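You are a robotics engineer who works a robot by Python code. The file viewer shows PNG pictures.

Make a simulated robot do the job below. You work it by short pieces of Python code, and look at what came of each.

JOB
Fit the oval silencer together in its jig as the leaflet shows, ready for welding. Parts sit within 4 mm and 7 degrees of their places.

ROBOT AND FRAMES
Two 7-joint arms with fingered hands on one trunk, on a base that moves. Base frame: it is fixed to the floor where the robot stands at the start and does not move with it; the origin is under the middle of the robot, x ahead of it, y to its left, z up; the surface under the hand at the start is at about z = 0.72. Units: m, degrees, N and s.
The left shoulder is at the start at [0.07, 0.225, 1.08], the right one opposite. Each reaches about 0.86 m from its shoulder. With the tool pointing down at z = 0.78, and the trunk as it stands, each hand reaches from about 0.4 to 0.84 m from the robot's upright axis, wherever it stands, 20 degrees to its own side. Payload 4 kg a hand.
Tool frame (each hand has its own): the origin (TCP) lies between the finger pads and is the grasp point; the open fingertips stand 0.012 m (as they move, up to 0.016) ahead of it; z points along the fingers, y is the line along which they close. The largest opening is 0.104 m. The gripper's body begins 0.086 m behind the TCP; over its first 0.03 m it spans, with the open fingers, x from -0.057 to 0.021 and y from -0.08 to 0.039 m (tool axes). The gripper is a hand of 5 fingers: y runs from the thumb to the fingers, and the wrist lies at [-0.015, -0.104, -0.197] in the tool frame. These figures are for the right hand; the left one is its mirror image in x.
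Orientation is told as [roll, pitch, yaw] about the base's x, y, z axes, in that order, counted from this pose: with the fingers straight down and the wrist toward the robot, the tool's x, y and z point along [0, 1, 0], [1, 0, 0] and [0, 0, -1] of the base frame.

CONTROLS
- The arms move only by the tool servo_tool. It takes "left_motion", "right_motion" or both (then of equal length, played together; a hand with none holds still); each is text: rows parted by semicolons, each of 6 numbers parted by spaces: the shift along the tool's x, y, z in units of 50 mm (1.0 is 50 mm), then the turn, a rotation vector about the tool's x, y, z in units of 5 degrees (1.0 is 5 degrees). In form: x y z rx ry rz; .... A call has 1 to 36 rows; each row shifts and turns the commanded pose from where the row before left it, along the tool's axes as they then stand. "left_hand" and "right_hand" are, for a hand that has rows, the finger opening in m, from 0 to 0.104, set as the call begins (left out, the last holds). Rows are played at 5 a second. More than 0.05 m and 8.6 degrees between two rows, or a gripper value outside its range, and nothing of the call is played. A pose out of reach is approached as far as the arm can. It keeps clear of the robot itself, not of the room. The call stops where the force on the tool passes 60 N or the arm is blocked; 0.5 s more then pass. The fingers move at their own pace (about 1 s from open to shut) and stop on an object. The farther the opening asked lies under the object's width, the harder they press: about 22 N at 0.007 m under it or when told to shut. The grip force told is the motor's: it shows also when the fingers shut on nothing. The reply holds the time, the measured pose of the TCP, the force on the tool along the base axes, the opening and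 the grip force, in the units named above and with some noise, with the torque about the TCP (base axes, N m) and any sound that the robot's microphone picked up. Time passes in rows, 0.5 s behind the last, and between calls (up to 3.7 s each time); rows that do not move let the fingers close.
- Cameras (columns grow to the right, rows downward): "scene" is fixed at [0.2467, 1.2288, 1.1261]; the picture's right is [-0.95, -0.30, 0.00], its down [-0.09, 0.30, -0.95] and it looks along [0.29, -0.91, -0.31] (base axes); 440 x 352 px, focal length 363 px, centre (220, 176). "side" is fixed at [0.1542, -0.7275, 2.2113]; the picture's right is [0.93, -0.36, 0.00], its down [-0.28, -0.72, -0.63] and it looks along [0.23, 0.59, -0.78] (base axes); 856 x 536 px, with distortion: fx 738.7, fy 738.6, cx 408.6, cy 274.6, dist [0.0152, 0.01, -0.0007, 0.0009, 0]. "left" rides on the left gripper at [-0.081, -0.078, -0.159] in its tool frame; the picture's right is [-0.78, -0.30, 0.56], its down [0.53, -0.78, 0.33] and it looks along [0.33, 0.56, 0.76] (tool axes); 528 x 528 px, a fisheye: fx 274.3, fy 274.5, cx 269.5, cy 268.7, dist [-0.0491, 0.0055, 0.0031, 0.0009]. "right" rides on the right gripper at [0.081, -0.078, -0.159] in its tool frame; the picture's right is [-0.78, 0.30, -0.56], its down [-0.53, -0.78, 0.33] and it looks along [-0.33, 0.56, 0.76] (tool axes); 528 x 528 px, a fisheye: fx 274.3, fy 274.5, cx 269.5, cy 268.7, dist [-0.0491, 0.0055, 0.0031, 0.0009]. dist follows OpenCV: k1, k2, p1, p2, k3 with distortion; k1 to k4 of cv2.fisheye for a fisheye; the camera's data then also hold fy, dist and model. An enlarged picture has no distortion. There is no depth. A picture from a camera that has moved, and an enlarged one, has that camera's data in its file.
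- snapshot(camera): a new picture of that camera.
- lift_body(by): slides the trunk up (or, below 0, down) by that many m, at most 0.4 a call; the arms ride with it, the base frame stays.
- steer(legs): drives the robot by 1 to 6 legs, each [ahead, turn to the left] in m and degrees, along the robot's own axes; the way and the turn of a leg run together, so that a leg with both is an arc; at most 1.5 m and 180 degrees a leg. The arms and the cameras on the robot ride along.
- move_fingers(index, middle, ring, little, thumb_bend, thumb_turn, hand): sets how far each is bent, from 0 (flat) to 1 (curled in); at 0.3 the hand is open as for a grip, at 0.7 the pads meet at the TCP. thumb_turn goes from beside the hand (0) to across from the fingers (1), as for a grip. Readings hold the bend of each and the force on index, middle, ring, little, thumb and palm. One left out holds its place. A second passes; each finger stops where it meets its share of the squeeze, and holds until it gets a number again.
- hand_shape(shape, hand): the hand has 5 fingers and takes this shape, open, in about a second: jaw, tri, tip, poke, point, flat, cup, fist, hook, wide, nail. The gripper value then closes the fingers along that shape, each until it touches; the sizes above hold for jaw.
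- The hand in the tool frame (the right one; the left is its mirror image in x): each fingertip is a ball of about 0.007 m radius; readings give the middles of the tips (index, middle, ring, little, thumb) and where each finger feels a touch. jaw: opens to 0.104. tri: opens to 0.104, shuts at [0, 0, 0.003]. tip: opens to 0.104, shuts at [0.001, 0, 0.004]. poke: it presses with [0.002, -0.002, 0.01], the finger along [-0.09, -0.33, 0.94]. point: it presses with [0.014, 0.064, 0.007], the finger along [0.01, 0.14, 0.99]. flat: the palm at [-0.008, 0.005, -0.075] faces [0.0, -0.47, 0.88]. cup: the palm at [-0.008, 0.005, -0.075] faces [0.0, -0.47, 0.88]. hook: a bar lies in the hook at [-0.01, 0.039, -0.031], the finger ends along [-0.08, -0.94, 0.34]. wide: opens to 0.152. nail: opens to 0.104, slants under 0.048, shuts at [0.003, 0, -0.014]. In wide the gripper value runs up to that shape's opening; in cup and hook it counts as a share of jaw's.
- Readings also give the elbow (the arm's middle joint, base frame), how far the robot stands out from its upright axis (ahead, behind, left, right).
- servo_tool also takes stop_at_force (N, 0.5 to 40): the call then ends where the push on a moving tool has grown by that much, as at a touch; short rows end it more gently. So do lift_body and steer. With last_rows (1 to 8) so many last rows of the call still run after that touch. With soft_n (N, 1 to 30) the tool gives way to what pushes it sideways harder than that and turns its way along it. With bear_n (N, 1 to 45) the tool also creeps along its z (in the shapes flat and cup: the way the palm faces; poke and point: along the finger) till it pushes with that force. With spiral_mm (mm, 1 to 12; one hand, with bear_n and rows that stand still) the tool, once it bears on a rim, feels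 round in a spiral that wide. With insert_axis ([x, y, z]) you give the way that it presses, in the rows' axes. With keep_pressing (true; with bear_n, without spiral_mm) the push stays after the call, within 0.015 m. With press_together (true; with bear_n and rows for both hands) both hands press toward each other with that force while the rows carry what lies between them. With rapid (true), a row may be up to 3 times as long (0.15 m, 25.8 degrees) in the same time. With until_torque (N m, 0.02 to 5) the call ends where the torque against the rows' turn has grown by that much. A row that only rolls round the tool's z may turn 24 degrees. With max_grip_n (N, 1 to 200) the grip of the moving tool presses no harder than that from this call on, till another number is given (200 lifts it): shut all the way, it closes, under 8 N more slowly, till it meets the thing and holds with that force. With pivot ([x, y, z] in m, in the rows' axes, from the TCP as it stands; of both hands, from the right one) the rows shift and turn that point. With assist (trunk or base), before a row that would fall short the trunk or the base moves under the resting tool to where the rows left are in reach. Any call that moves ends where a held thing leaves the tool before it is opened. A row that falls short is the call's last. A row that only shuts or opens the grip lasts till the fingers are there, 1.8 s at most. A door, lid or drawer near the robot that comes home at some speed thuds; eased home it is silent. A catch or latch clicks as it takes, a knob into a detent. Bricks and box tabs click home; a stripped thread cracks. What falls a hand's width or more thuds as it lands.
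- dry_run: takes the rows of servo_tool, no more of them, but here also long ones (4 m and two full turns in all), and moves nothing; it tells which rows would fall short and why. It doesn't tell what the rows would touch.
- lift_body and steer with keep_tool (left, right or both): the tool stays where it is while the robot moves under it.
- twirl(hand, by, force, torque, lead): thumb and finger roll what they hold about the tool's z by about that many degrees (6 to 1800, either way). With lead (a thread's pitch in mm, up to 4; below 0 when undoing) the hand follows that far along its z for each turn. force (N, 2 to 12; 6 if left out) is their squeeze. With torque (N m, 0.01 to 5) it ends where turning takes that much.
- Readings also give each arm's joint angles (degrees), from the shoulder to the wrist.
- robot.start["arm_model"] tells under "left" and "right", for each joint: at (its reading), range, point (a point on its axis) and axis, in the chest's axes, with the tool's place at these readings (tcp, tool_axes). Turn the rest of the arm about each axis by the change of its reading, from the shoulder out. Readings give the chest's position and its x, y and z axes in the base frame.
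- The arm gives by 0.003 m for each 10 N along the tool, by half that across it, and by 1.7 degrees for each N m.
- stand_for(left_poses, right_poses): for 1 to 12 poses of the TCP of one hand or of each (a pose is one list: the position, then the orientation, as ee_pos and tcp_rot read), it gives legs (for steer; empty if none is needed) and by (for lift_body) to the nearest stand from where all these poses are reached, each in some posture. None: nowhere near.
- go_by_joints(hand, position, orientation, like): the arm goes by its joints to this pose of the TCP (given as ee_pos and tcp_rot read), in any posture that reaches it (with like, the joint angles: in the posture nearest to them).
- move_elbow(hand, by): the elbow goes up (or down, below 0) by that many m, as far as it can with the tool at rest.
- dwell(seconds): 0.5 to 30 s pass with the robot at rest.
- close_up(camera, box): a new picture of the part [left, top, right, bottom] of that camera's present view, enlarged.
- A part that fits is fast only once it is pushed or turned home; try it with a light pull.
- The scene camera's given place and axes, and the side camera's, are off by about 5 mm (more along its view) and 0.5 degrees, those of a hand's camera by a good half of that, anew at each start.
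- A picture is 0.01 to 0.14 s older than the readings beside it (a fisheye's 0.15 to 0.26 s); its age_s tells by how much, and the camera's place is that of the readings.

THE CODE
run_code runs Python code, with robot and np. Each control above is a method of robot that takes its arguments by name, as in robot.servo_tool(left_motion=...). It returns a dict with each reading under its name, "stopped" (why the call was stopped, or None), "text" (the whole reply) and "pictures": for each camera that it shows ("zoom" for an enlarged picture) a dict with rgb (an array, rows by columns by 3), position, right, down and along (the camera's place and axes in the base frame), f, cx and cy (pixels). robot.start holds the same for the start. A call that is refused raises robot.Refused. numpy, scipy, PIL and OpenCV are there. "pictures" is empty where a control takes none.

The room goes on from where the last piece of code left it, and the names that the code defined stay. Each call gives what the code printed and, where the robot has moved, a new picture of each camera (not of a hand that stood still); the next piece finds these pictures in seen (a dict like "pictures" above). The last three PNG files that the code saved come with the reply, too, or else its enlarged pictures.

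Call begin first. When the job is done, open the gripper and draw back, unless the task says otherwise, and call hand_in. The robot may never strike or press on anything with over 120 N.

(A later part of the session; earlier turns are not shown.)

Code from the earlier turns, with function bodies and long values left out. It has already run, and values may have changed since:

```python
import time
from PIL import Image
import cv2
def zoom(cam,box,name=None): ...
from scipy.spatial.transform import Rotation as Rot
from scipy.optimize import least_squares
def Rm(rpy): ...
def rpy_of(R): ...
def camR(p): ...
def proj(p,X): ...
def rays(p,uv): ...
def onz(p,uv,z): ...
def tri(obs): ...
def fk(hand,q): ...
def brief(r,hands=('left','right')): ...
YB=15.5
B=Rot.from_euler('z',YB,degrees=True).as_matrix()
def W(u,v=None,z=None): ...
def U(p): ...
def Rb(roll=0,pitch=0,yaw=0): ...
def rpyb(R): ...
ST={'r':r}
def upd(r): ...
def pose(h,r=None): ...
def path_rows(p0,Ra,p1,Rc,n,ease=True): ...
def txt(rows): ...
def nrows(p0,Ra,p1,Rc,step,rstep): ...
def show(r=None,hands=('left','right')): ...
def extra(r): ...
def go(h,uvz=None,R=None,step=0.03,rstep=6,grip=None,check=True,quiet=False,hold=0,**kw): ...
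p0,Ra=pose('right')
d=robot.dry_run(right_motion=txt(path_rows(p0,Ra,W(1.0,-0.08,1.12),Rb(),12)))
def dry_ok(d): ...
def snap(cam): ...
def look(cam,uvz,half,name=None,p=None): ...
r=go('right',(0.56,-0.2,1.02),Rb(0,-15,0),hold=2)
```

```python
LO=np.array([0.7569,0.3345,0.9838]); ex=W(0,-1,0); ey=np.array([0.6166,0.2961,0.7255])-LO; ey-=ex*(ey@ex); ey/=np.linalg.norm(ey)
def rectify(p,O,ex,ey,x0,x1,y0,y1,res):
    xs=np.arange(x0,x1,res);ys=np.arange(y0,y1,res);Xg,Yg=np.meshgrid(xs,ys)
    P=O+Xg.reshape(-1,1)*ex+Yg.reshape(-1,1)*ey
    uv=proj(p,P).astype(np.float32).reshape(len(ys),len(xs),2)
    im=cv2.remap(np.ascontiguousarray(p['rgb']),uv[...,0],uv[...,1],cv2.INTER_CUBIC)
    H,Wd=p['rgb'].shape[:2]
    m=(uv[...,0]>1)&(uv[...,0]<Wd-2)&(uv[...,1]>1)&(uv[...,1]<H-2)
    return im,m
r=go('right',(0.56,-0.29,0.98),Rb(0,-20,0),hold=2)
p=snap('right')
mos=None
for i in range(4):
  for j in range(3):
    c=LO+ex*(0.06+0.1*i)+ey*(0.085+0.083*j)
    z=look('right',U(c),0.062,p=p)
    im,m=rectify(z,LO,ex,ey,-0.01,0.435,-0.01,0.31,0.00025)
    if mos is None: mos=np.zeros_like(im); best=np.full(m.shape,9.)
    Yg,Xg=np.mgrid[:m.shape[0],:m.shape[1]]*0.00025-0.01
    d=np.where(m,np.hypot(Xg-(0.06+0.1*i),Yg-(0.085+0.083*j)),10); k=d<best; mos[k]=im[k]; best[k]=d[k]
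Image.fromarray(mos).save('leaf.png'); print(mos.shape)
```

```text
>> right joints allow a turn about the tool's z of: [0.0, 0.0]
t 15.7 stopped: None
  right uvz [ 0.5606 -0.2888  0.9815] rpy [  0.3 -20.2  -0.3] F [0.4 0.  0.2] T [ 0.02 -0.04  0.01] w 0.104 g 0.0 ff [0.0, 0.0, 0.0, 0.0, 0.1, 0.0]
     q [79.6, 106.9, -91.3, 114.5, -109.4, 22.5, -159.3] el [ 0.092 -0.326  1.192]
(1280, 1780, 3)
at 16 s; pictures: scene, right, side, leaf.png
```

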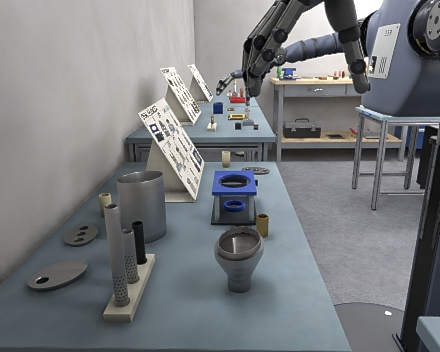

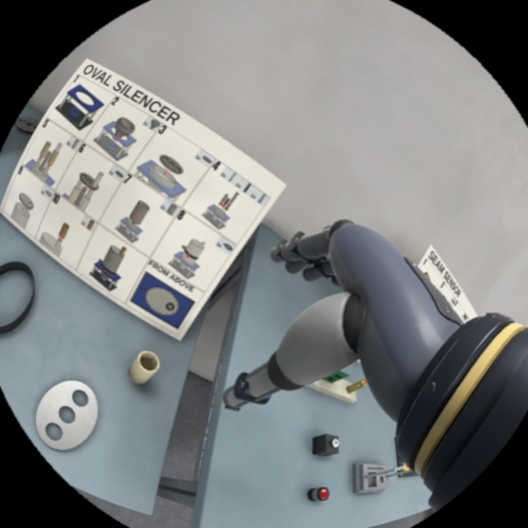

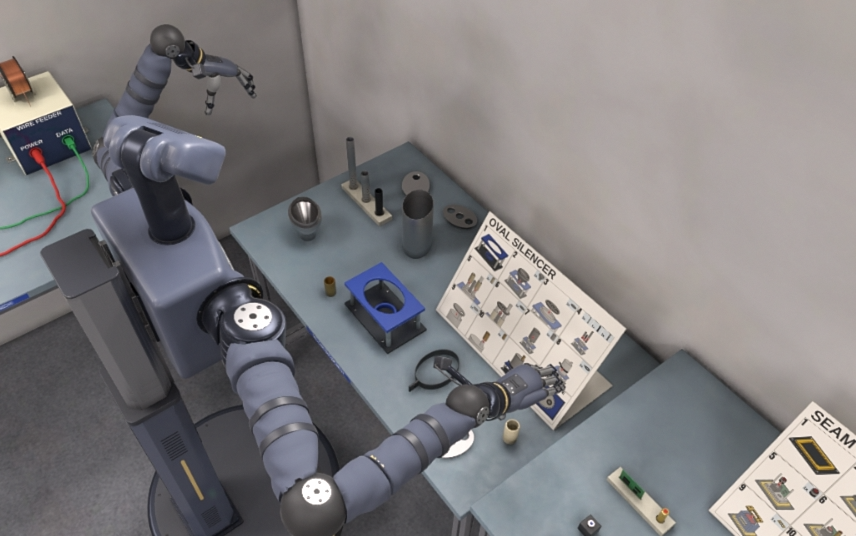

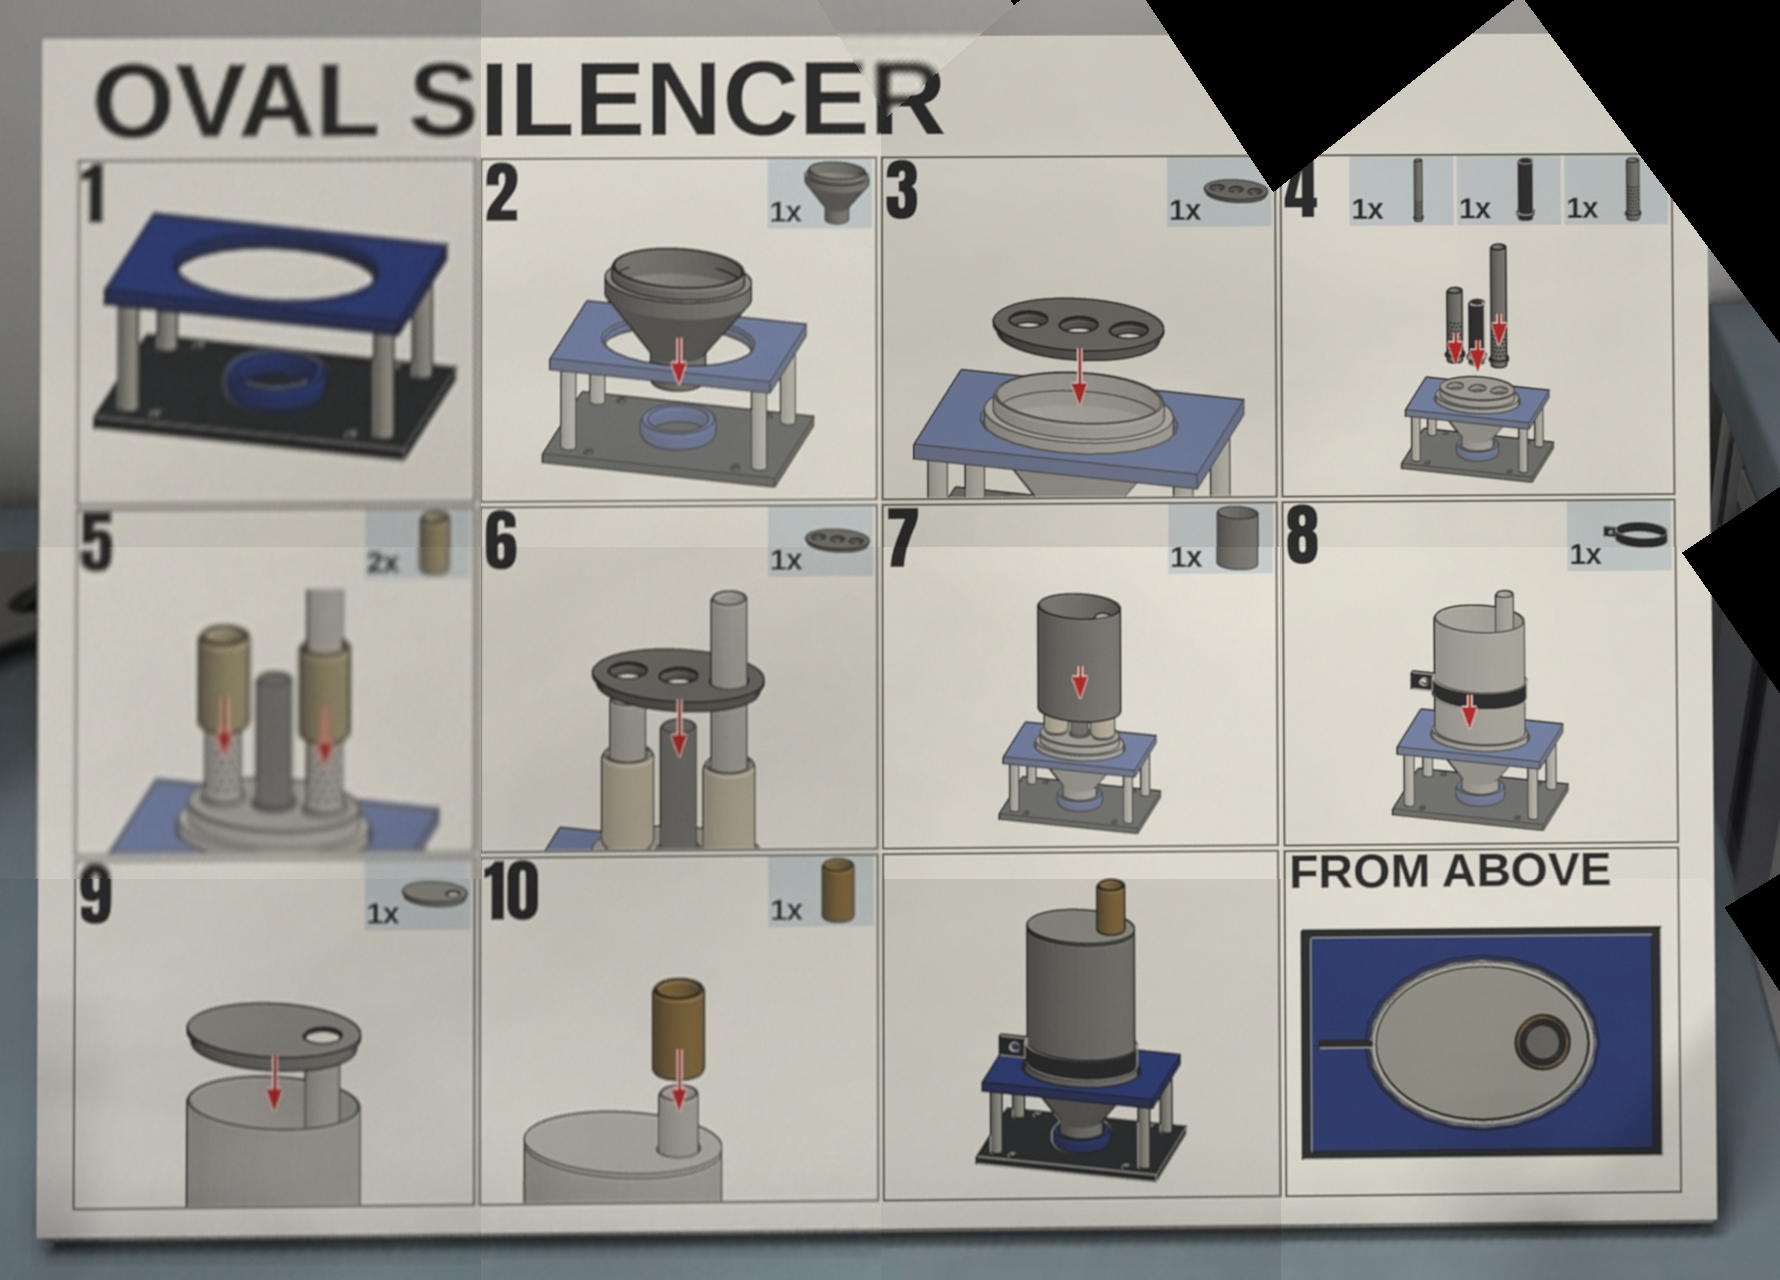

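```python
OBJ={'cone':((0.549,0.518,0.78),0.08),'tubes':((0.75,0.53,0.8),0.12),'shell':((0.773,0.322,0.8),0.11),'cap':((0.90,0.51,0.725),0.08),'bafA':((0.928,0.331,0.725),0.07),'slvA':((0.905,0.209,0.75),0.05),'tip':((0.489,0.315,0.745),0.05),'jig':((0.558,0.181,0.78),0.11),'band':((0.555,-0.023,0.73),0.09),'bafB':((0.477,-0.183,0.725),0.07),'slvB':((0.59,-0.255,0.75),0.05)}
VIEWS=[]
def visible(p,uvz,maxang=58):
    d=W(uvz)-p['position']; d/=np.linalg.norm(d)
    if np.degrees(np.arccos(d@camR(p)[2]))>maxang: return False
    c=proj(p,W(uvz))[0];H,Wd=p['rgb'].shape[:2]
    return 15<c[0]<Wd-15 and 15<c[1]<H-15
def meanpose(cam,n=6):
    P=[];Rs=[]
    for i in range(n):
        upd(robot.dwell(seconds=0.5)); p=snap(cam); P.append(p['position']);Rs.append(camR(p))
    return np.array(P),Rot.from_matrix(np.array(Rs))
def collect(cam,leaf=True,objs=None):
    P,Rs=meanpose(cam,3); p=snap(cam)
    v={'cam':cam,'p':p,'pos':P.mean(0),'R':Rs.mean().as_matrix(),'r':ST['r'],'leaf':[],'obj':{}}
    if leaf:
      for a in (0.07,0.21,0.35):
        for b in (0.09,0.22):
            c=U(LO+ex*a+ey*b)
            if visible(p,c): v['leaf'].append(look(cam,c,0.085,p=p))
    for k,(c,hs) in OBJ.items():
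        if (objs is None or k in objs) and visible(p,c): v['obj'][k]=look(cam,c,hs,p=p)
    VIEWS.append(v); print(len(VIEWS)-1,cam,len(v['leaf']),list(v['obj']))
    return v
P,Rs=meanpose('right',6); print(P, np.degrees((Rs*Rs.mean().inv()).as_rotvec()))
t0=time.time(); v=collect('right'); print(time.time()-t0)
for uvz,rp in [((0.55,-0.15,1.05),(0,0,0)),((0.55,-0.25,1.02),(0,-10,30)),((0.6,-0.1,1.1),(0,0,-30)),((0.55,-0.1,1.02),(-20,-10,0))]:
    try: r=go('right',uvz,Rb(*rp)); collect('right')
    except RuntimeError as e: print(e)
Image.fromarray(VIEWS[-1]['p']['rgb']).save('a.png')
```

```text
[[ 0.4733 -0.0859  1.1031]
 [ 0.4734 -0.0859  1.1031]
 [ 0.4734 -0.0859  1.1031]
 [ 0.4734 -0.0859  1.1031]
 [ 0.4734 -0.086   1.1031]
 [ 0.4734 -0.086   1.1031]] [[-0.0035 -0.0069  0.0129]
 [-0.0057  0.0003 -0.0025]
 [-0.0012  0.0038  0.0023]
 [ 0.0035  0.0008 -0.0036]
 [ 0.0035  0.0008 -0.0036]
 [ 0.0035  0.0012 -0.0055]]
0 right 6 ['slvA', 'bafB', 'slvB']
13.637576818466187
   >> right joints allow a turn about the tool's z of: [320.0, -20.0]
t 22.0 stopped: None
  right uvz [ 0.5495 -0.1511  1.0494] rpy [-0.4  0.1  0.3] F [-0.  -0.4 -0.6] T [ 0.01 -0.   -0.02] w 0.104 g 0.2 ff [0.1, 0.0, 0.1, 0.0, 0.0, 0.1]
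     q [84.4, 89.0, -70.6, 125.7, -104.7, 71.9, -141.5] el [ 0.192 -0.331  1.183]
1 right 6 ['shell', 'bafA', 'slvA', 'jig', 'band', 'bafB', 'slvB']
dry run: right hand would fall short: row 4, 5, 6 (row 4: joint 7 at its end (1 is at the shoulder); short by 0.024 m and 7.0 degrees; another posture of the arm reaches the last pose; with assist the robot looks for a place from which the rows are in reach)
right fingertips at the last pose, as now bent (base frame): [[0.633, -0.048, 1.027], [0.646, -0.059, 1.026], [0.658, -0.072, 1.03], [0.665, -0.086, 1.048], [0.556, -0.135, 1.007]]
   >> right joints allow a turn about the tool's z of: [290.0, -50.0]
t 25.2 stopped: None
  right uvz [ 0.6012 -0.1006  1.0997] rpy [  0.    0.3 -30.1] F [-0.5  0.1  0.4] T [0.01 0.03 0.03] w 0.104 g 0.1 ff [0.0, 0.0, 0.1, 0.0, 0.0, 0.0]
     q [91.6, 64.8, -70.2, 119.4, -116.3, 102.3, -103.5] el [ 0.326 -0.294  1.196]
2 right 6 ['slvA', 'band', 'bafB', 'slvB']
   >> right joints allow a turn about the tool's z of: [30.0, -40.0]
t 28.4 stopped: None
  right uvz [ 0.549  -0.0997  1.0207] rpy [-20.1 -10.1   0.2] F [-0.3  0.7  0.6] T [-0.03 -0.    0.01] w 0.104 g 0.1 ff [0.0, 0.1, 0.0, 0.0, 0.0, 0.0]
     q [82.0, 76.1, -79.2, 141.7, -139.5, 89.0, -121.0] el [ 0.264 -0.321  1.168]
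3 right 6 ['slvA', 'band', 'bafB', 'slvB']
at 30 s; pictures: scene, right, side, a.png
```

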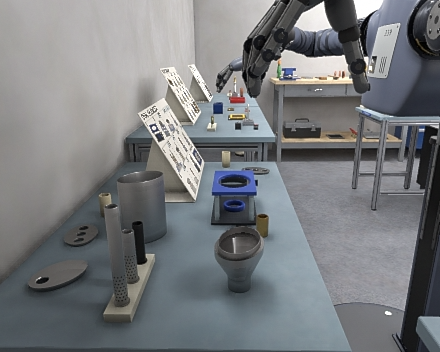

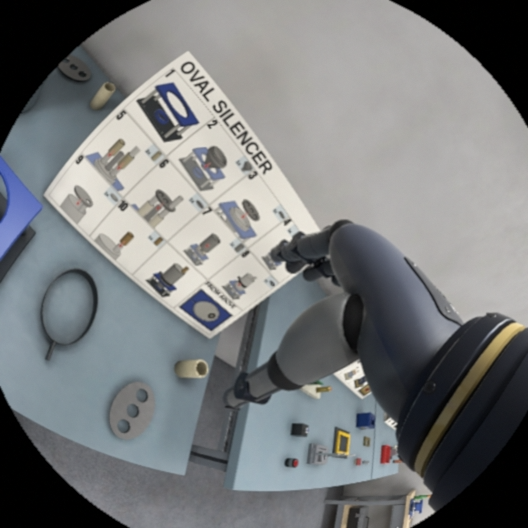

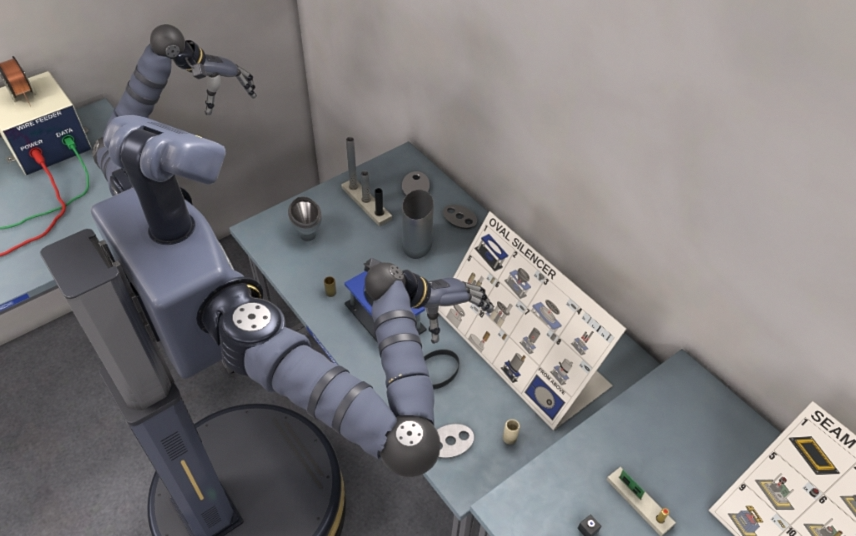

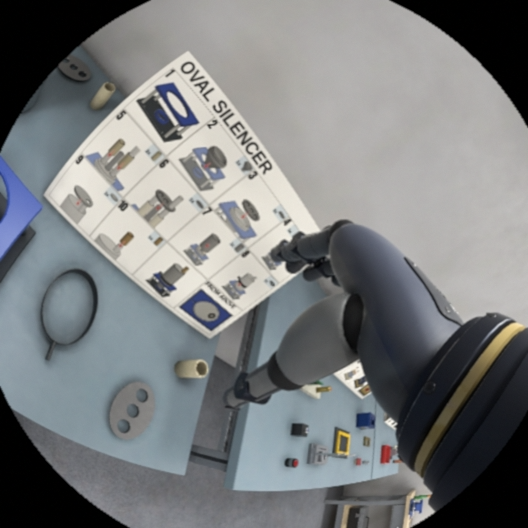

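```python
def collect(cam,leaf=True,objs=None):
    upd(robot.dwell(seconds=0.5)); p=snap(cam)
    v={'cam':cam,'p':p,'pos':p['position'],'R':camR(p),'r':ST['r'],'leaf':[],'obj':{}}
    if leaf:
      for a in (0.07,0.21,0.35):
        for b in (0.09,0.22):
            c=U(LO+ex*a+ey*b)
            if visible(p,c): v['leaf'].append(look(cam,c,0.085,p=p))
    for k,(c,hs) in OBJ.items():
        if (objs is None or k in objs) and visible(p,c): v['obj'][k]=look(cam,c,hs,p=p)
    VIEWS.append(v); print(len(VIEWS)-1,cam,len(v['leaf']),list(v['obj']))
    return v
for uvz,rp in [((0.68,-0.22,1.12),(0,12,-10)),((0.62,-0.1,1.05),(20,0,0)),((0.52,-0.05,0.95),(0,-25,-15)),((0.56,0.0,0.95),(0,10,0)),((0.64,0.05,1.05),(10,5,15)),((0.66,0.2,1.08),(15,0,20))]:
    try: r=go('right',uvz,Rb(*rp)); collect('right')
    except RuntimeError as e: print(e)
Image.fromarray(VIEWS[-1]['p']['rgb']).save('a.png')
```

```text
>> right joints allow a turn about the tool's z of: [110.0, -10.0]
t 31.9 stopped: None
  right uvz [ 0.6811 -0.2197  1.1192] rpy [  0.   12.1 -10.5] F [0.1 0.4 0.6] T [ 0.03  0.03 -0.02] w 0.104 g 0.0 ff [0.0, 0.0, 0.0, 0.0, 0.0, 0.0]
     q [94.1, 61.2, -68.8, 78.1, -104.3, 92.0, -155.8] el [ 0.343 -0.285  1.209]
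4 right 6 ['slvA', 'band', 'bafB', 'slvB']
   >> right joints allow a turn about the tool's z of: [330.0, -20.0]
t 33.9 stopped: None
  right uvz [ 0.6182 -0.0993  1.0506] rpy [19.8  0.1  0. ] F [0.6 0.3 0.5] T [-0.01  0.01  0.  ] w 0.104 g 0.0 ff [0.0, 0.1, 0.0, 0.1, 0.0, 0.0]
     q [77.7, 79.4, -66.3, 111.8, -93.7, 60.7, -140.4] el [ 0.248 -0.326  1.17 ]
5 right 6 ['tubes', 'shell', 'cap', 'bafA', 'slvA', 'tip', 'jig', 'band', 'bafB', 'slvB']
dry run: right hand would fall short: row 5, 6, 7 (row 5: joint 4 at its end (1 is at the shoulder); short by 0.011 m and 3.0 degrees; the last pose is in reach with the trunk moved by 0.1 m; with assist the robot looks for a place from which the rows are in reach)
right fingertips at the last pose, as now bent (base frame): [[0.569, 0.097, 0.972], [0.571, 0.08, 0.971], [0.569, 0.063, 0.975], [0.559, 0.048, 0.991], [0.463, 0.09, 0.923]]
   >> right joints allow a turn about the tool's z of: [310.0, -40.0]
t 36.1 stopped: None
  right uvz [0.5608 0.0001 0.9509] rpy [0.1 9.6 0.2] F [0.4 0.3 0.5] T [ 0.01  0.03 -0.04] w 0.104 g 0.0 ff [0.1, 0.1, 0.0, 0.0, 0.0, 0.0]
     q [74.7, 61.5, -76.4, 126.7, -120.4, 82.2, -115.3] el [ 0.338 -0.286  1.14 ]
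6 right 6 ['shell', 'bafA', 'slvA', 'jig', 'band', 'bafB', 'slvB']
   >> right joints allow a turn about the tool's z of: [180.0, -20.0]
t 38.0 stopped: None
  right uvz [0.6397 0.0498 1.0475] rpy [ 9.9  5.4 15. ] F [-0.4  0.  -0.9] T [-0.01  0.   -0.01] w 0.104 g 0.0 ff [0.0, 0.0, 0.0, 0.1, 0.1, 0.0]
     q [82.4, 52.1, -68.0, 108.3, -103.5, 76.7, -136.4] el [ 0.384 -0.256  1.159]
7 right 6 ['cone', 'tubes', 'shell', 'cap', 'bafA', 'slvA', 'tip', 'jig', 'band', 'bafB', 'slvB']
   >> right joints allow a turn about the tool's z of: [140.0, -30.0]
t 40.2 stopped: None
  right uvz [0.6602 0.1996 1.0808] rpy [14.9 -0.1 20.1] F [0.  0.9 0.5] T [-0.   -0.01 -0.01] w 0.104 g 0.1 ff [0.0, 0.0, 0.0, 0.0, 0.1, 0.1]
     q [86.8, 32.0, -70.0, 100.7, -108.2, 73.7, -127.2] el [ 0.456 -0.163  1.169]
8 right 6 ['cone', 'tubes', 'shell', 'cap', 'bafA', 'slvA', 'tip', 'jig', 'band', 'slvB']
at 41 s; pictures: scene, right, side, a.png
```

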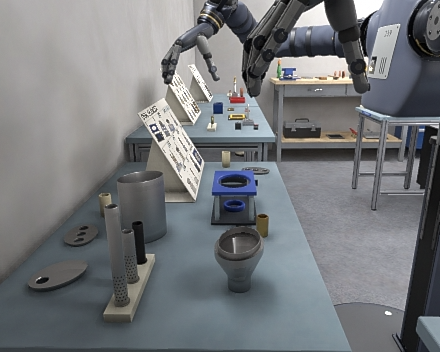

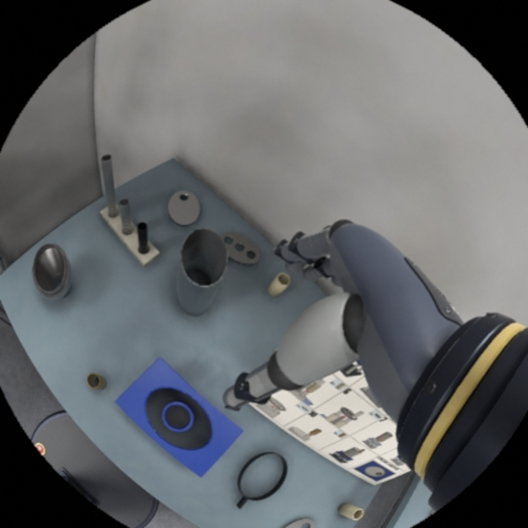

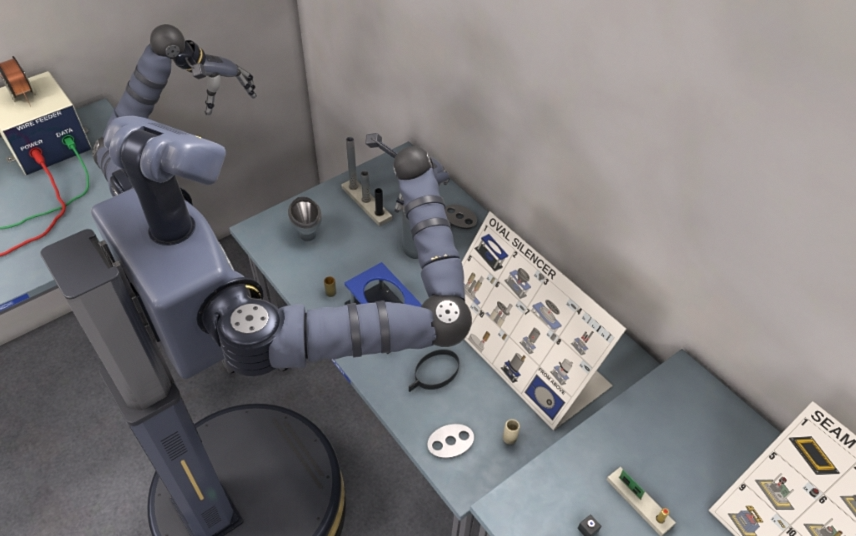

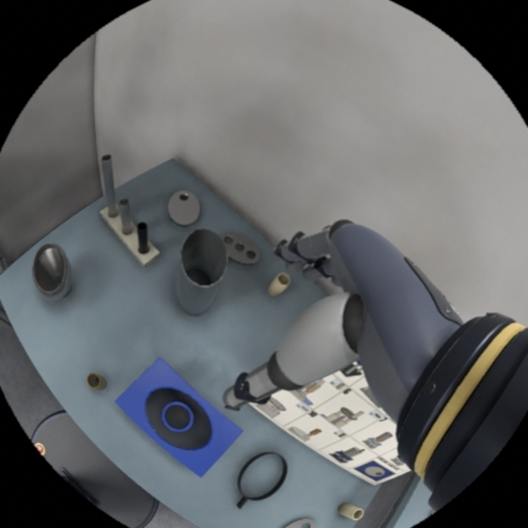

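```python
r=go('right',(0.52,-0.25,1.1),Rb(0,0,-15)); collect('right')
for uvz,rp in [((0.55,0.62,1.03),(0,0,0)),((0.62,0.45,1.08),(-10,0,-15)),((0.58,0.3,1.05),(-15,0,-30))]:
    try: r=go('left',uvz,Rb(*rp)); collect('left')
    except RuntimeError as e: print(e)
```

```text
>> right joints allow a turn about the tool's z of: [50.0, -20.0]
t 44.3 stopped: None
  right uvz [ 0.5191 -0.2501  1.1004] rpy [  0.    0.1 -15.2] F [-0.6  0.5 -0.3] T [ 0.03 -0.04  0.01] w 0.104 g 0.2 ff [0.0, 0.1, 0.0, 0.0, 0.0, 0.0]
     q [82.5, 98.2, -60.2, 118.8, -99.8, 79.3, -143.6] el [ 0.14  -0.33   1.192]
9 right 6 ['slvA', 'band', 'bafB', 'slvB']
   >> left joints allow a turn about the tool's z of: [200.0, -50.0]
t 46.3 stopped: None
  left uvz [0.5489 0.6194 1.0292] rpy [ 0.1  0.  -0.1] F [-0.5  0.2  0.5] T [-0.03  0.03 -0.01] w 0.1037 g 0.2 ff [0.1, 0.0, 0.0, 0.0, 0.1, 0.0]
     q [6.6, 71.9, 14.5, 123.7, 67.5, -85.1, 27.6] el [0.199 0.76  1.085]
10 left 0 ['cone', 'tubes', 'shell', 'cap', 'bafA', 'slvA']
   >> left joints allow a turn about the tool's z of: [180.0, -160.0]
t 48.6 stopped: None
  left uvz [0.62   0.45   1.0808] rpy [-10.1   0.3 -14.9] F [ 0.3 -0.2  0.2] T [ 0.01 -0.01  0.02] w 0.1037 g 0.1 ff [0.1, 0.0, 0.0, 0.1, 0.1, 0.1]
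     q [55.4, 48.0, -24.9, 113.4, 68.2, -96.1, 31.8] el [0.368 0.687 1.069]
11 left 5 ['cone', 'tubes', 'shell', 'cap', 'bafA', 'slvA', 'tip', 'jig', 'band']
   >> left joints allow a turn about the tool's z of: [190.0, -170.0]
t 50.7 stopped: None
  left uvz [0.5816 0.2989 1.0495] rpy [-14.9  -0.1 -30.1] F [0.9 0.4 0.4] T [ 0.01 -0.01  0.02] w 0.1037 g 0.1 ff [0.0, 0.0, 0.1, 0.0, 0.0, 0.0]
     q [55.3, 32.9, -34.9, 118.8, 65.0, -93.4, 36.6] el [0.411 0.614 1.033]
12 left 6 ['cone', 'tubes', 'shell', 'cap', 'bafA', 'slvA', 'tip', 'jig', 'band', 'bafB', 'slvB']
at 51 s; pictures: scene, right, left, side, 293_zoom.png, 294_zoom.png, 295_zoom.png
```

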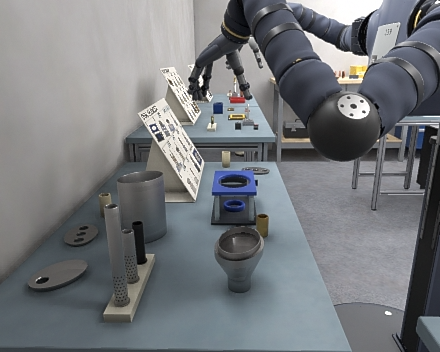

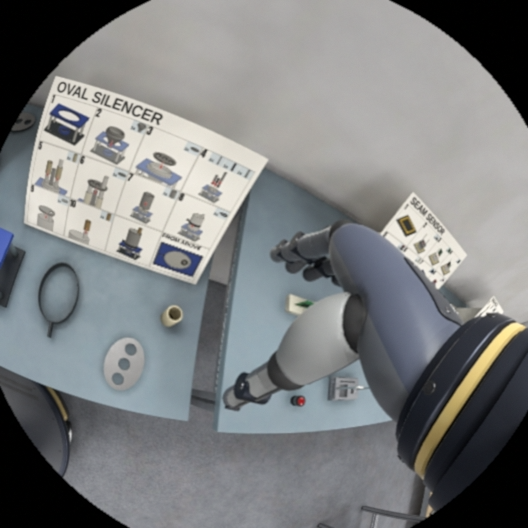

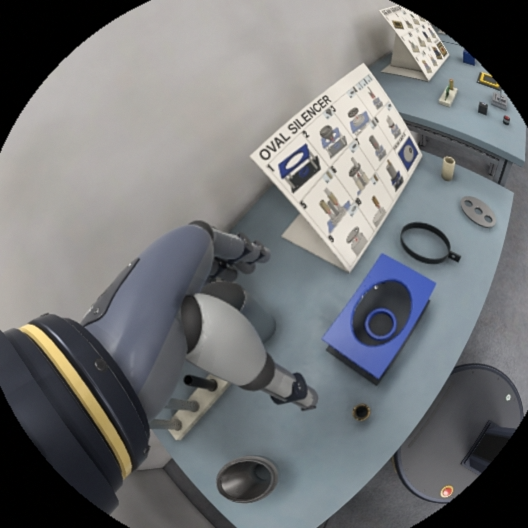

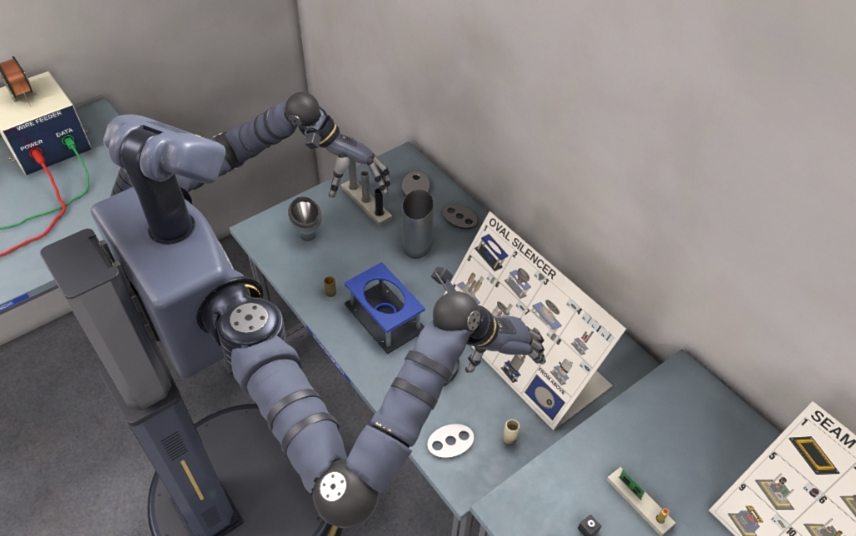

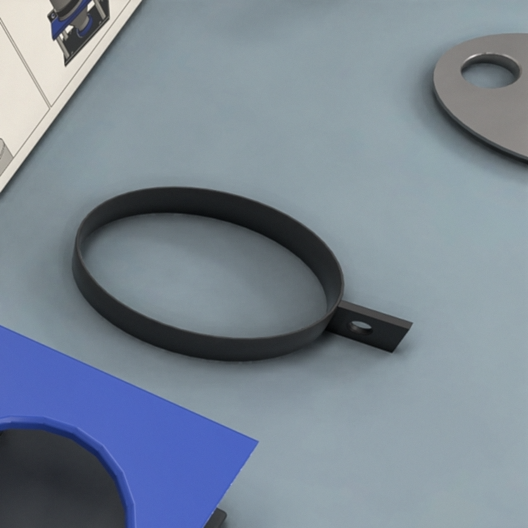

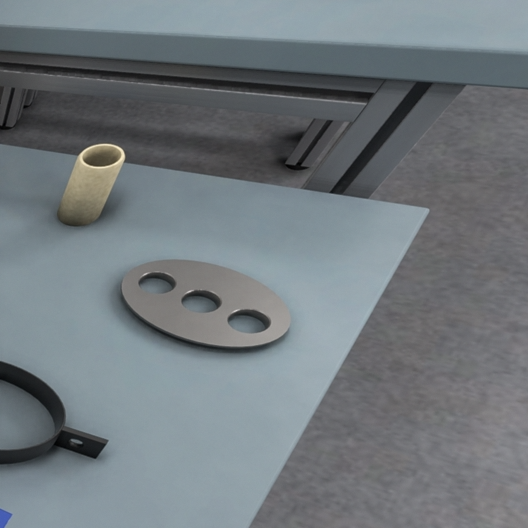

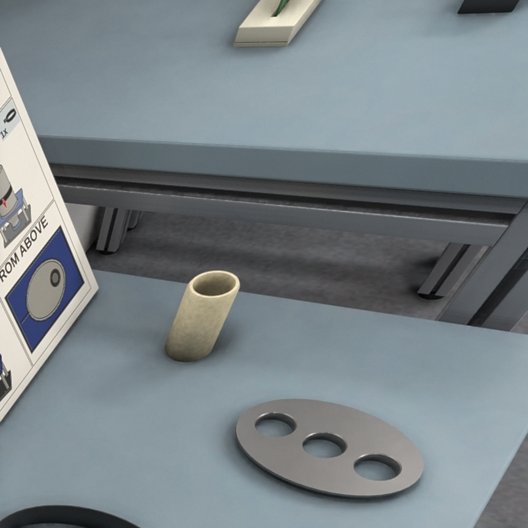

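```python
r=go('right',(0.45,-0.36,1.1),Rb(0,0,-35))
for uvz,rp in [((0.6,0.1,1.03),(0,0,-35)),((0.58,0.1,0.98),(-15,-15,-10)),((0.62,0.12,1.08),(-20,10,-60)),((0.55,0.2,0.96),(0,0,-45)),((0.62,0.2,1.1),(0,10,0)),((0.72,0.3,1.05),(0,10,-10)),((0.72,0.5,1.08),(0,10,-20))]:
    try: r=go('left',uvz,Rb(*rp)); collect('left')
    except RuntimeError as e: print(e)
collect('side');collect('scene')
Image.fromarray(VIEWS[-3]['p']['rgb']).save('a.png')
```

```text
>> right joints allow a turn about the tool's z of: [50.0, -20.0]
t 52.6 stopped: None
  right uvz [ 0.4505 -0.3589  1.1006] rpy [ -0.   -0.1 -34.9] F [0.3 0.  0.3] T [-0.    0.03 -0.03] w 0.104 g 0.2 ff [0.0, 0.0, 0.1, 0.0, 0.1, 0.0]
     q [85.8, 112.0, -65.1, 114.8, -102.6, 79.0, -141.7] el [ 0.063 -0.317  1.198]
   >> left joints allow a turn about the tool's z of: [130.0, -100.0]
t 54.5 stopped: None
  left uvz [0.5989 0.1012 1.0306] rpy [  0.1   0.  -35. ] F [-0.2 -0.4 -0.3] T [-0.03 -0.    0.03] w 0.1037 g 0.1 ff [0.1, 0.0, 0.0, 0.0, 0.1, 0.1]
     q [71.1, 2.9, -60.8, 98.1, 44.9, -93.4, 42.7] el [0.484 0.445 1.079]
13 left 6 ['tubes', 'shell', 'cap', 'bafA', 'slvA', 'tip', 'jig', 'band', 'bafB', 'slvB']
   >> left joints allow a turn about the tool's z of: [240.0, -90.0]
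t 56.6 stopped: None
  left uvz [0.5809 0.0982 0.9789] rpy [-14.6 -14.7 -10. ] F [ 0.4 -0.6 -0.3] T [ 0.01  0.02 -0.05] w 0.1037 g 0.0 ff [0.1, 0.0, 0.0, 0.1, 0.0, 0.0]
     q [56.0, 7.4, -67.8, 114.3, 14.4, -90.7, 74.0] el [0.447 0.469 1.003]
14 left 6 ['tubes', 'shell', 'cap', 'bafA', 'slvA', 'tip', 'jig', 'band', 'bafB', 'slvB']
   >> left joints allow a turn about the tool's z of: [60.0, -110.0]
t 59.4 stopped: None
  left uvz [0.6185 0.123  1.0798] rpy [-20.3   9.7 -60.3] F [0.4 0.2 0.1] T [0.01 0.02 0.01] w 0.1037 g 0.1 ff [0.0, 0.1, 0.0, 0.0, 0.0, 0.1]
     q [77.3, 1.7, -49.2, 71.3, 79.0, -93.8, 10.2] el [0.492 0.44  1.12 ]
15 left 6 ['shell', 'cap', 'bafA', 'slvA', 'tip', 'jig', 'band', 'bafB', 'slvB']
   >> left joints allow a turn about the tool's z of: [200.0, -130.0]
t 61.6 stopped: None
  left uvz [0.5514 0.1997 0.9615] rpy [ -0.2  -0.1 -44.9] F [-0.6  0.3 -0.3] T [ 0.02 -0.01  0.01] w 0.1037 g 0.0 ff [0.0, 0.1, 0.1, 0.0, 0.1, 0.1]
     q [59.3, 23.8, -61.1, 119.0, 48.8, -85.5, 34.5] el [0.438 0.566 1.03 ]
16 left 6 ['tubes', 'shell', 'cap', 'bafA', 'slvA', 'tip', 'jig', 'band', 'bafB', 'slvB']
   >> left joints allow a turn about the tool's z of: [140.0, -90.0]
t 64.1 stopped: None
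  left uvz [0.6199 0.1995 1.0991] rpy [-0.   9.9  0.3] F [ 0.8  0.1 -0.2] T [ 0.05 -0.01  0.01] w 0.1037 g 0.1 ff [0.0, 0.1, 0.0, 0.0, 0.2, 0.0]
     q [90.7, 11.9, -67.5, 94.0, 64.2, -106.9, 73.4] el [0.494 0.495 1.193]
17 left 5 ['cone', 'tubes', 'shell', 'cap', 'bafA', 'slvA', 'tip', 'jig', 'band']
   >> left joints allow a turn about the tool's z of: [100.0, -100.0]
t 66.3 stopped: None
  left uvz [0.7184 0.3009 1.0516] rpy [ 0.3 10.1 -9.9] F [-0.3  0.8  0.4] T [-0.01 -0.01  0.03] w 0.1037 g 0.0 ff [0.1, 0.0, 0.1, 0.0, 0.1, 0.0]
     q [87.7, 24.1, -70.9, 82.0, 65.8, -88.8, 44.0] el [0.477 0.563 1.173]
18 left 3 ['cone', 'tubes', 'shell', 'cap', 'bafA', 'slvA', 'tip', 'jig']
   >> left joints allow a turn about the tool's z of: [80.0, -130.0]
t 68.7 stopped: None
  left uvz [0.7193 0.4974 1.0788] rpy [ -0.2   9.6 -20. ] F [ 0.2  0.1 -0.3] T [-0.03  0.01  0.01] w 0.1037 g 0.1 ff [0.1, 0.0, 0.0, 0.0, 0.0, 0.0]
     q [85.1, 46.5, -61.5, 81.2, 76.8, -87.1, 11.2] el [0.408 0.672 1.168]
19 left 2 ['cone', 'tubes', 'shell', 'cap', 'bafA', 'slvA', 'tip']
20 side 6 ['cone', 'tubes', 'shell', 'cap', 'bafA', 'slvA', 'tip', 'jig', 'band', 'bafB', 'slvB']
21 scene 6 ['cone', 'tubes', 'shell', 'cap', 'bafA', 'slvA', 'tip', 'jig', 'band', 'bafB', 'slvB']
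at 70 s; pictures: scene, right, left, side, a.png
```

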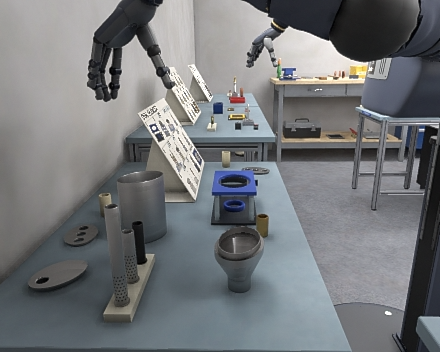

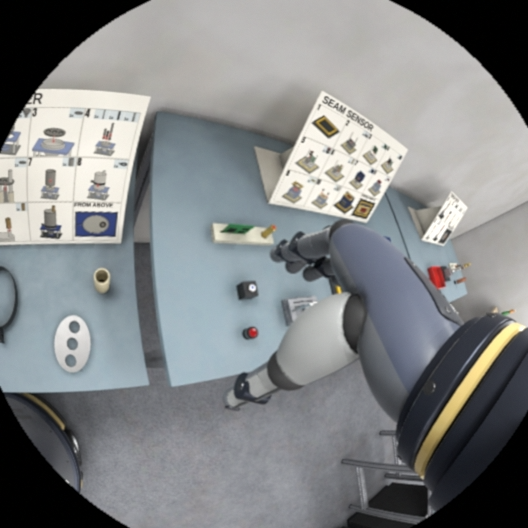

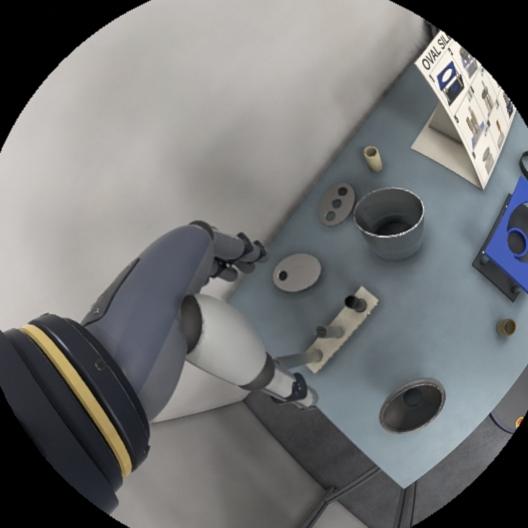

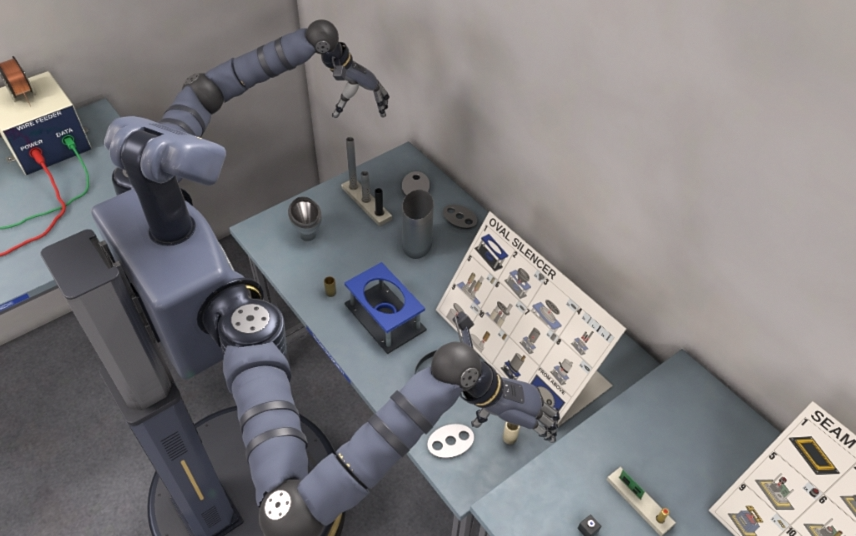

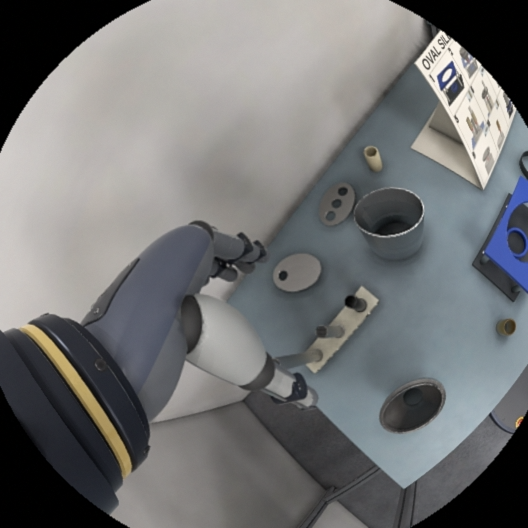

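```python
CAL={c:np.zeros(6) for c in ['left','right','side','scene']}
PO=np.zeros(2)
def fix(p,cam=None,cal=None):
    cam=cam or p['cam']; c=CAL[cam] if cal is None else cal
    R=camR(p); q={k:v for k,v in p.items()}
    q['position']=np.array(p['position'])+R.T@c[:3]; R2=Rot.from_rotvec(c[3:]).as_matrix()@R
    q['right'],q['down'],q['along']=R2; q['cx']=p['cx']+PO[0]; q['cy']=p['cy']+PO[1]
    return q
RES=0.0004
def gray(im): return cv2.cvtColor(np.ascontiguousarray(im),cv2.COLOR_RGB2GRAY).astype(np.float32)
def rect_leaf(p): return rectify(p,LO,ex,ey,-0.01,0.435,-0.01,0.31,RES)
ref=None
for z in VIEWS[0]['leaf']:
    im,m=rect_leaf(z); g=gray(im); g=g/np.percentile(g[m],80)
    d=cv2.distanceTransform(m.astype(np.uint8),cv2.DIST_L2,3)
    if ref is None: ref=np.zeros_like(g); bd=np.zeros_like(d)
    k=d>bd; ref[k]=g[k]; bd[k]=d[k]
ref=cv2.GaussianBlur(ref,(0,0),1.0)
mk=(bd>10).astype(np.uint8); mk[:45]=0; mk[-50:]=0; mk[:,:50]=0; mk[:,-55:]=0
FP=cv2.goodFeaturesToTrack(ref,160,0.02,32,mask=mk,blockSize=15).reshape(-1,2).round().astype(int); print(len(FP))
def match(z,search=24,hw=22,thr=0.85):
    q=fix(z); im,m=rect_leaf(q); g=cv2.GaussianBlur(gray(im),(0,0),1.0); out=[]
    for i,(x,y) in enumerate(FP):
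        y0,y1,x0,x1=y-hw-search,y+hw+search+1,x-hw-search,x+hw+search+1
        if y0<0 or x0<0 or y1>g.shape[0] or x1>g.shape[1] or not m[y-hw-4:y+hw+5,x-hw-4:x+hw+5].all(): continue
        c=cv2.matchTemplate(g[y0:y1,x0:x1],ref[y-hw:y+hw+1,x-hw:x+hw+1],cv2.TM_CCOEFF_NORMED)
        j,k=np.unravel_index(c.argmax(),c.shape)
        if c[j,k]<thr or j in(0,c.shape[0]-1) or k in(0,c.shape[1]-1): continue
        dy=0.5*(c[j-1,k]-c[j+1,k])/(c[j-1,k]-2*c[j,k]+c[j+1,k]); dx=0.5*(c[j,k-1]-c[j,k+1])/(c[j,k-1]-2*c[j,k]+c[j,k+1])
        X=LO+ex*(-0.01+RES*(x+k-search+dx))+ey*(-0.01+RES*(y+j-search+dy))
        out.append((i,*proj(q,X)[0]))
    return np.array(out)
OBS=[]
for vi,v in enumerate(VIEWS):
    n=0
    for z in v['leaf']:
        o=match(z)
        if len(o)>=4: OBS.append((vi,z,o)); n+=len(o)
    print(vi,v['cam'],n,end=' | ')
```

```text
160
0 right 311 | 1 right 184 | 2 right 234 | 3 right 191 | 4 right 285 | 5 right 131 | 6 right 132 | 7 right 95 | 8 right 164 | 9 right 262 | 10 left 0 | 11 left 544 | 12 left 356 | 13 left 202 | 14 left 209 | 15 left 187 | 16 left 249 | 17 left 338 | 18 left 266 | 19 left 242 | 20 side 0 | 21 scene 0 |
at 70 s; pictures: none, as the robot has not moved
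```

```python
from scipy.sparse import lil_matrix
def run_ba(OBS,cams,usepo=True):
    n=len(FP); xy0=FP*RES-0.01; ez=np.cross(ex,ey)
    def unpack(x):
        cal={c:x[6*i:6*i+6] for i,c in enumerate(cams)}; k=6*len(cams)
        pl=x[k:k+3]; po=x[k+3:k+5]; xy=x[k+5:].reshape(-1,2)
        X=LO+xy[:,:1]*ex+xy[:,1:]*ey+(pl[0]+pl[1]*xy[:,:1]+pl[2]*xy[:,1:])*ez
        return cal,pl,po,X,xy
    pre=[(z['cam'],camR(z),np.array(z['position']),z['f'],np.array([z['cx'],z['cy']]),o[:,0].astype(int),o[:,1:]) for vi,z,o in OBS]
    def res(x):
        cal,pl,po,X,xy=unpack(x); dR={c:Rot.from_rotvec(cal[c][3:]).as_matrix() for c in cams}; out=[]
        for c,R,pos,f,cc,idx,uv in pre:
            Xc=((X[idx]-pos)@R.T-cal[c][:3])@dR[c].T
            out.append((Xc[:,:2]/Xc[:,2:]*f+cc+(po if usepo else 0)-uv).ravel())
        out.append(((xy-xy0)*1).ravel()); out.append(po*0.01)
        for c in cams: out.append(cal[c]*np.r_[[1/0.005]*3,[1/0.009]*3]*0.5)
        return np.concatenate(out)
    x0=np.r_[np.concatenate([CAL[c] for c in cams]),np.zeros(5),xy0.ravel()]
    s=least_squares(res,x0,loss='soft_l1',f_scale=0.7,x_scale='jac',max_nfev=30)
    cal,pl,po,X,xy=unpack(s.x); rr=res(s.x); k=0; per={}
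    for (vi,z,o) in OBS:
        e=rr[k:k+2*len(o)].reshape(-1,2); k+=2*len(o); per.setdefault(vi,[]).append(e/z['f']*1000)
    for vi,e in per.items():
        e=np.vstack(e); print(vi,VIEWS[vi]['cam'],len(e),'median mrad',np.round(np.median(e,0),2),'mad',np.round(np.median(abs(e-np.median(e,0)),0),2))
    for c in cams: print(c,np.round(cal[c][:3]*1000,2),np.round(np.degrees(cal[c][3:]),3))
    print('plane',pl,'po',po)
    return cal,pl,po,X
t0=time.time(); cal,pl,po,LX=run_ba(OBS,['left','right']); print(time.time()-t0)
```

```text
0 right 311 median mrad [-1.3   0.87] mad [0.59 0.57]
1 right 184 median mrad [-0.84  0.44] mad [0.79 0.56]
2 right 234 median mrad [0.19 0.47] mad [0.39 0.3 ]
3 right 191 median mrad [ 1.45 -0.3 ] mad [0.43 0.18]
4 right 285 median mrad [ 0.02 -0.42] mad [0.16 0.43]
5 right 131 median mrad [-0.33  0.14] mad [0.23 0.16]
6 right 132 median mrad [-0.19 -0.53] mad [0.87 0.71]
7 right 95 median mrad [-0.63  1.31] mad [0.48 0.52]
8 right 164 median mrad [ 0.18 -1.2 ] mad [0.19 0.13]
9 right 262 median mrad [ 0.83 -0.38] mad [0.28 0.22]
11 left 544 median mrad [-2.01  0.04] mad [0.65 0.46]
12 left 356 median mrad [1.78 1.83] mad [0.23 0.16]
13 left 202 median mrad [ 0.13 -0.08] mad [0.14 0.21]
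14 left 209 median mrad [-1.82  0.37] mad [1.25 0.57]
15 left 187 median mrad [-0.05 -0.67] mad [0.19 0.27]
16 left 249 median mrad [-0.6   0.03] mad [0.17 0.22]
17 left 338 median mrad [3.06 0.03] mad [0.63 0.41]
18 left 266 median mrad [-2.37 -1.33] mad [1.24 0.55]
19 left 242 median mrad [ 8.7  -1.04] mad [1.38 1.14]
left [-3.39 -0.72  0.98] [ 0.093 -0.019  0.207]
right [-0.05 -1.44  1.28] [-0.134 -0.05   0.129]
plane [ 0.0041  0.0119 -0.0111] po [0.0899 0.1438]
47.4484589099884
at 70 s; pictures: none, as the robot has not moved
```

```python
for c in cal: CAL[c]=cal[c].copy()
# new plane
xy=FP*RES-0.01
A=np.c_[np.ones(len(xy)),xy]; co=np.linalg.lstsq(A,LX,rcond=None)[0]; print(co, np.abs(A@co-LX).max(), np.std(A@co-LX,0))
LO_old,ex_old,ey_old=LO,ex,ey
LO=co[0]; ex=co[1]/np.linalg.norm(co[1]); ey=co[2]-ex*(co[2]@ex); ey/=np.linalg.norm(ey)
ref=None
for z in VIEWS[4]['leaf']+VIEWS[0]['leaf']:
    im,m=rect_leaf(fix(z)); g=gray(im); g=g/np.percentile(g[m],80)
    d=cv2.distanceTransform(m.astype(np.uint8),cv2.DIST_L2,3)
    if any(z is a for a in VIEWS[4]['leaf']): continue
    if ref is None: ref=np.zeros_like(g); bd=np.zeros_like(d)
    k=d>bd; ref[k]=g[k]; bd[k]=d[k]
ref=cv2.GaussianBlur(ref,(0,0),1.0)
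OBS=[]
for vi,v in enumerate(VIEWS):
    n=0
    for z in v['leaf']:
        o=match(z,search=45 if vi>=20 else 24,thr=0.8 if vi>=20 else 0.88)
        if len(o)>=4: OBS.append((vi,z,o)); n+=len(o)
    print(vi,v['cam'],n,end=' | ')
ims=[rect_leaf(fix(VIEWS[i]['leaf'][j]))[0] for i,j in[(19,0),(17,1),(20,1),(21,1)]]
Image.fromarray(np.vstack([np.hstack(ims[:2]),np.hstack(ims[2:])])).resize((1112,800)).save('a.png')
```

```text
[[ 0.7601  0.3387  0.9828]
 [ 0.2785 -0.9642 -0.0053]
 [-0.4831 -0.1405 -0.8707]] 0.001678036646639229 [0.0002 0.0004 0.0003]
0 right 315 | 1 right 181 | 2 right 232 | 3 right 188 | 4 right 282 | 5 right 130 | 6 right 133 | 7 right 96 | 8 right 161 | 9 right 260 | 10 left 0 | 11 left 545 | 12 left 360 | 13 left 201 | 14 left 213 | 15 left 183 | 16 left 249 | 17 left 340 | 18 left 271 | 19 left 269 | 20 side 311 | 21 scene 127 |
at 70 s; pictures: a.png
```

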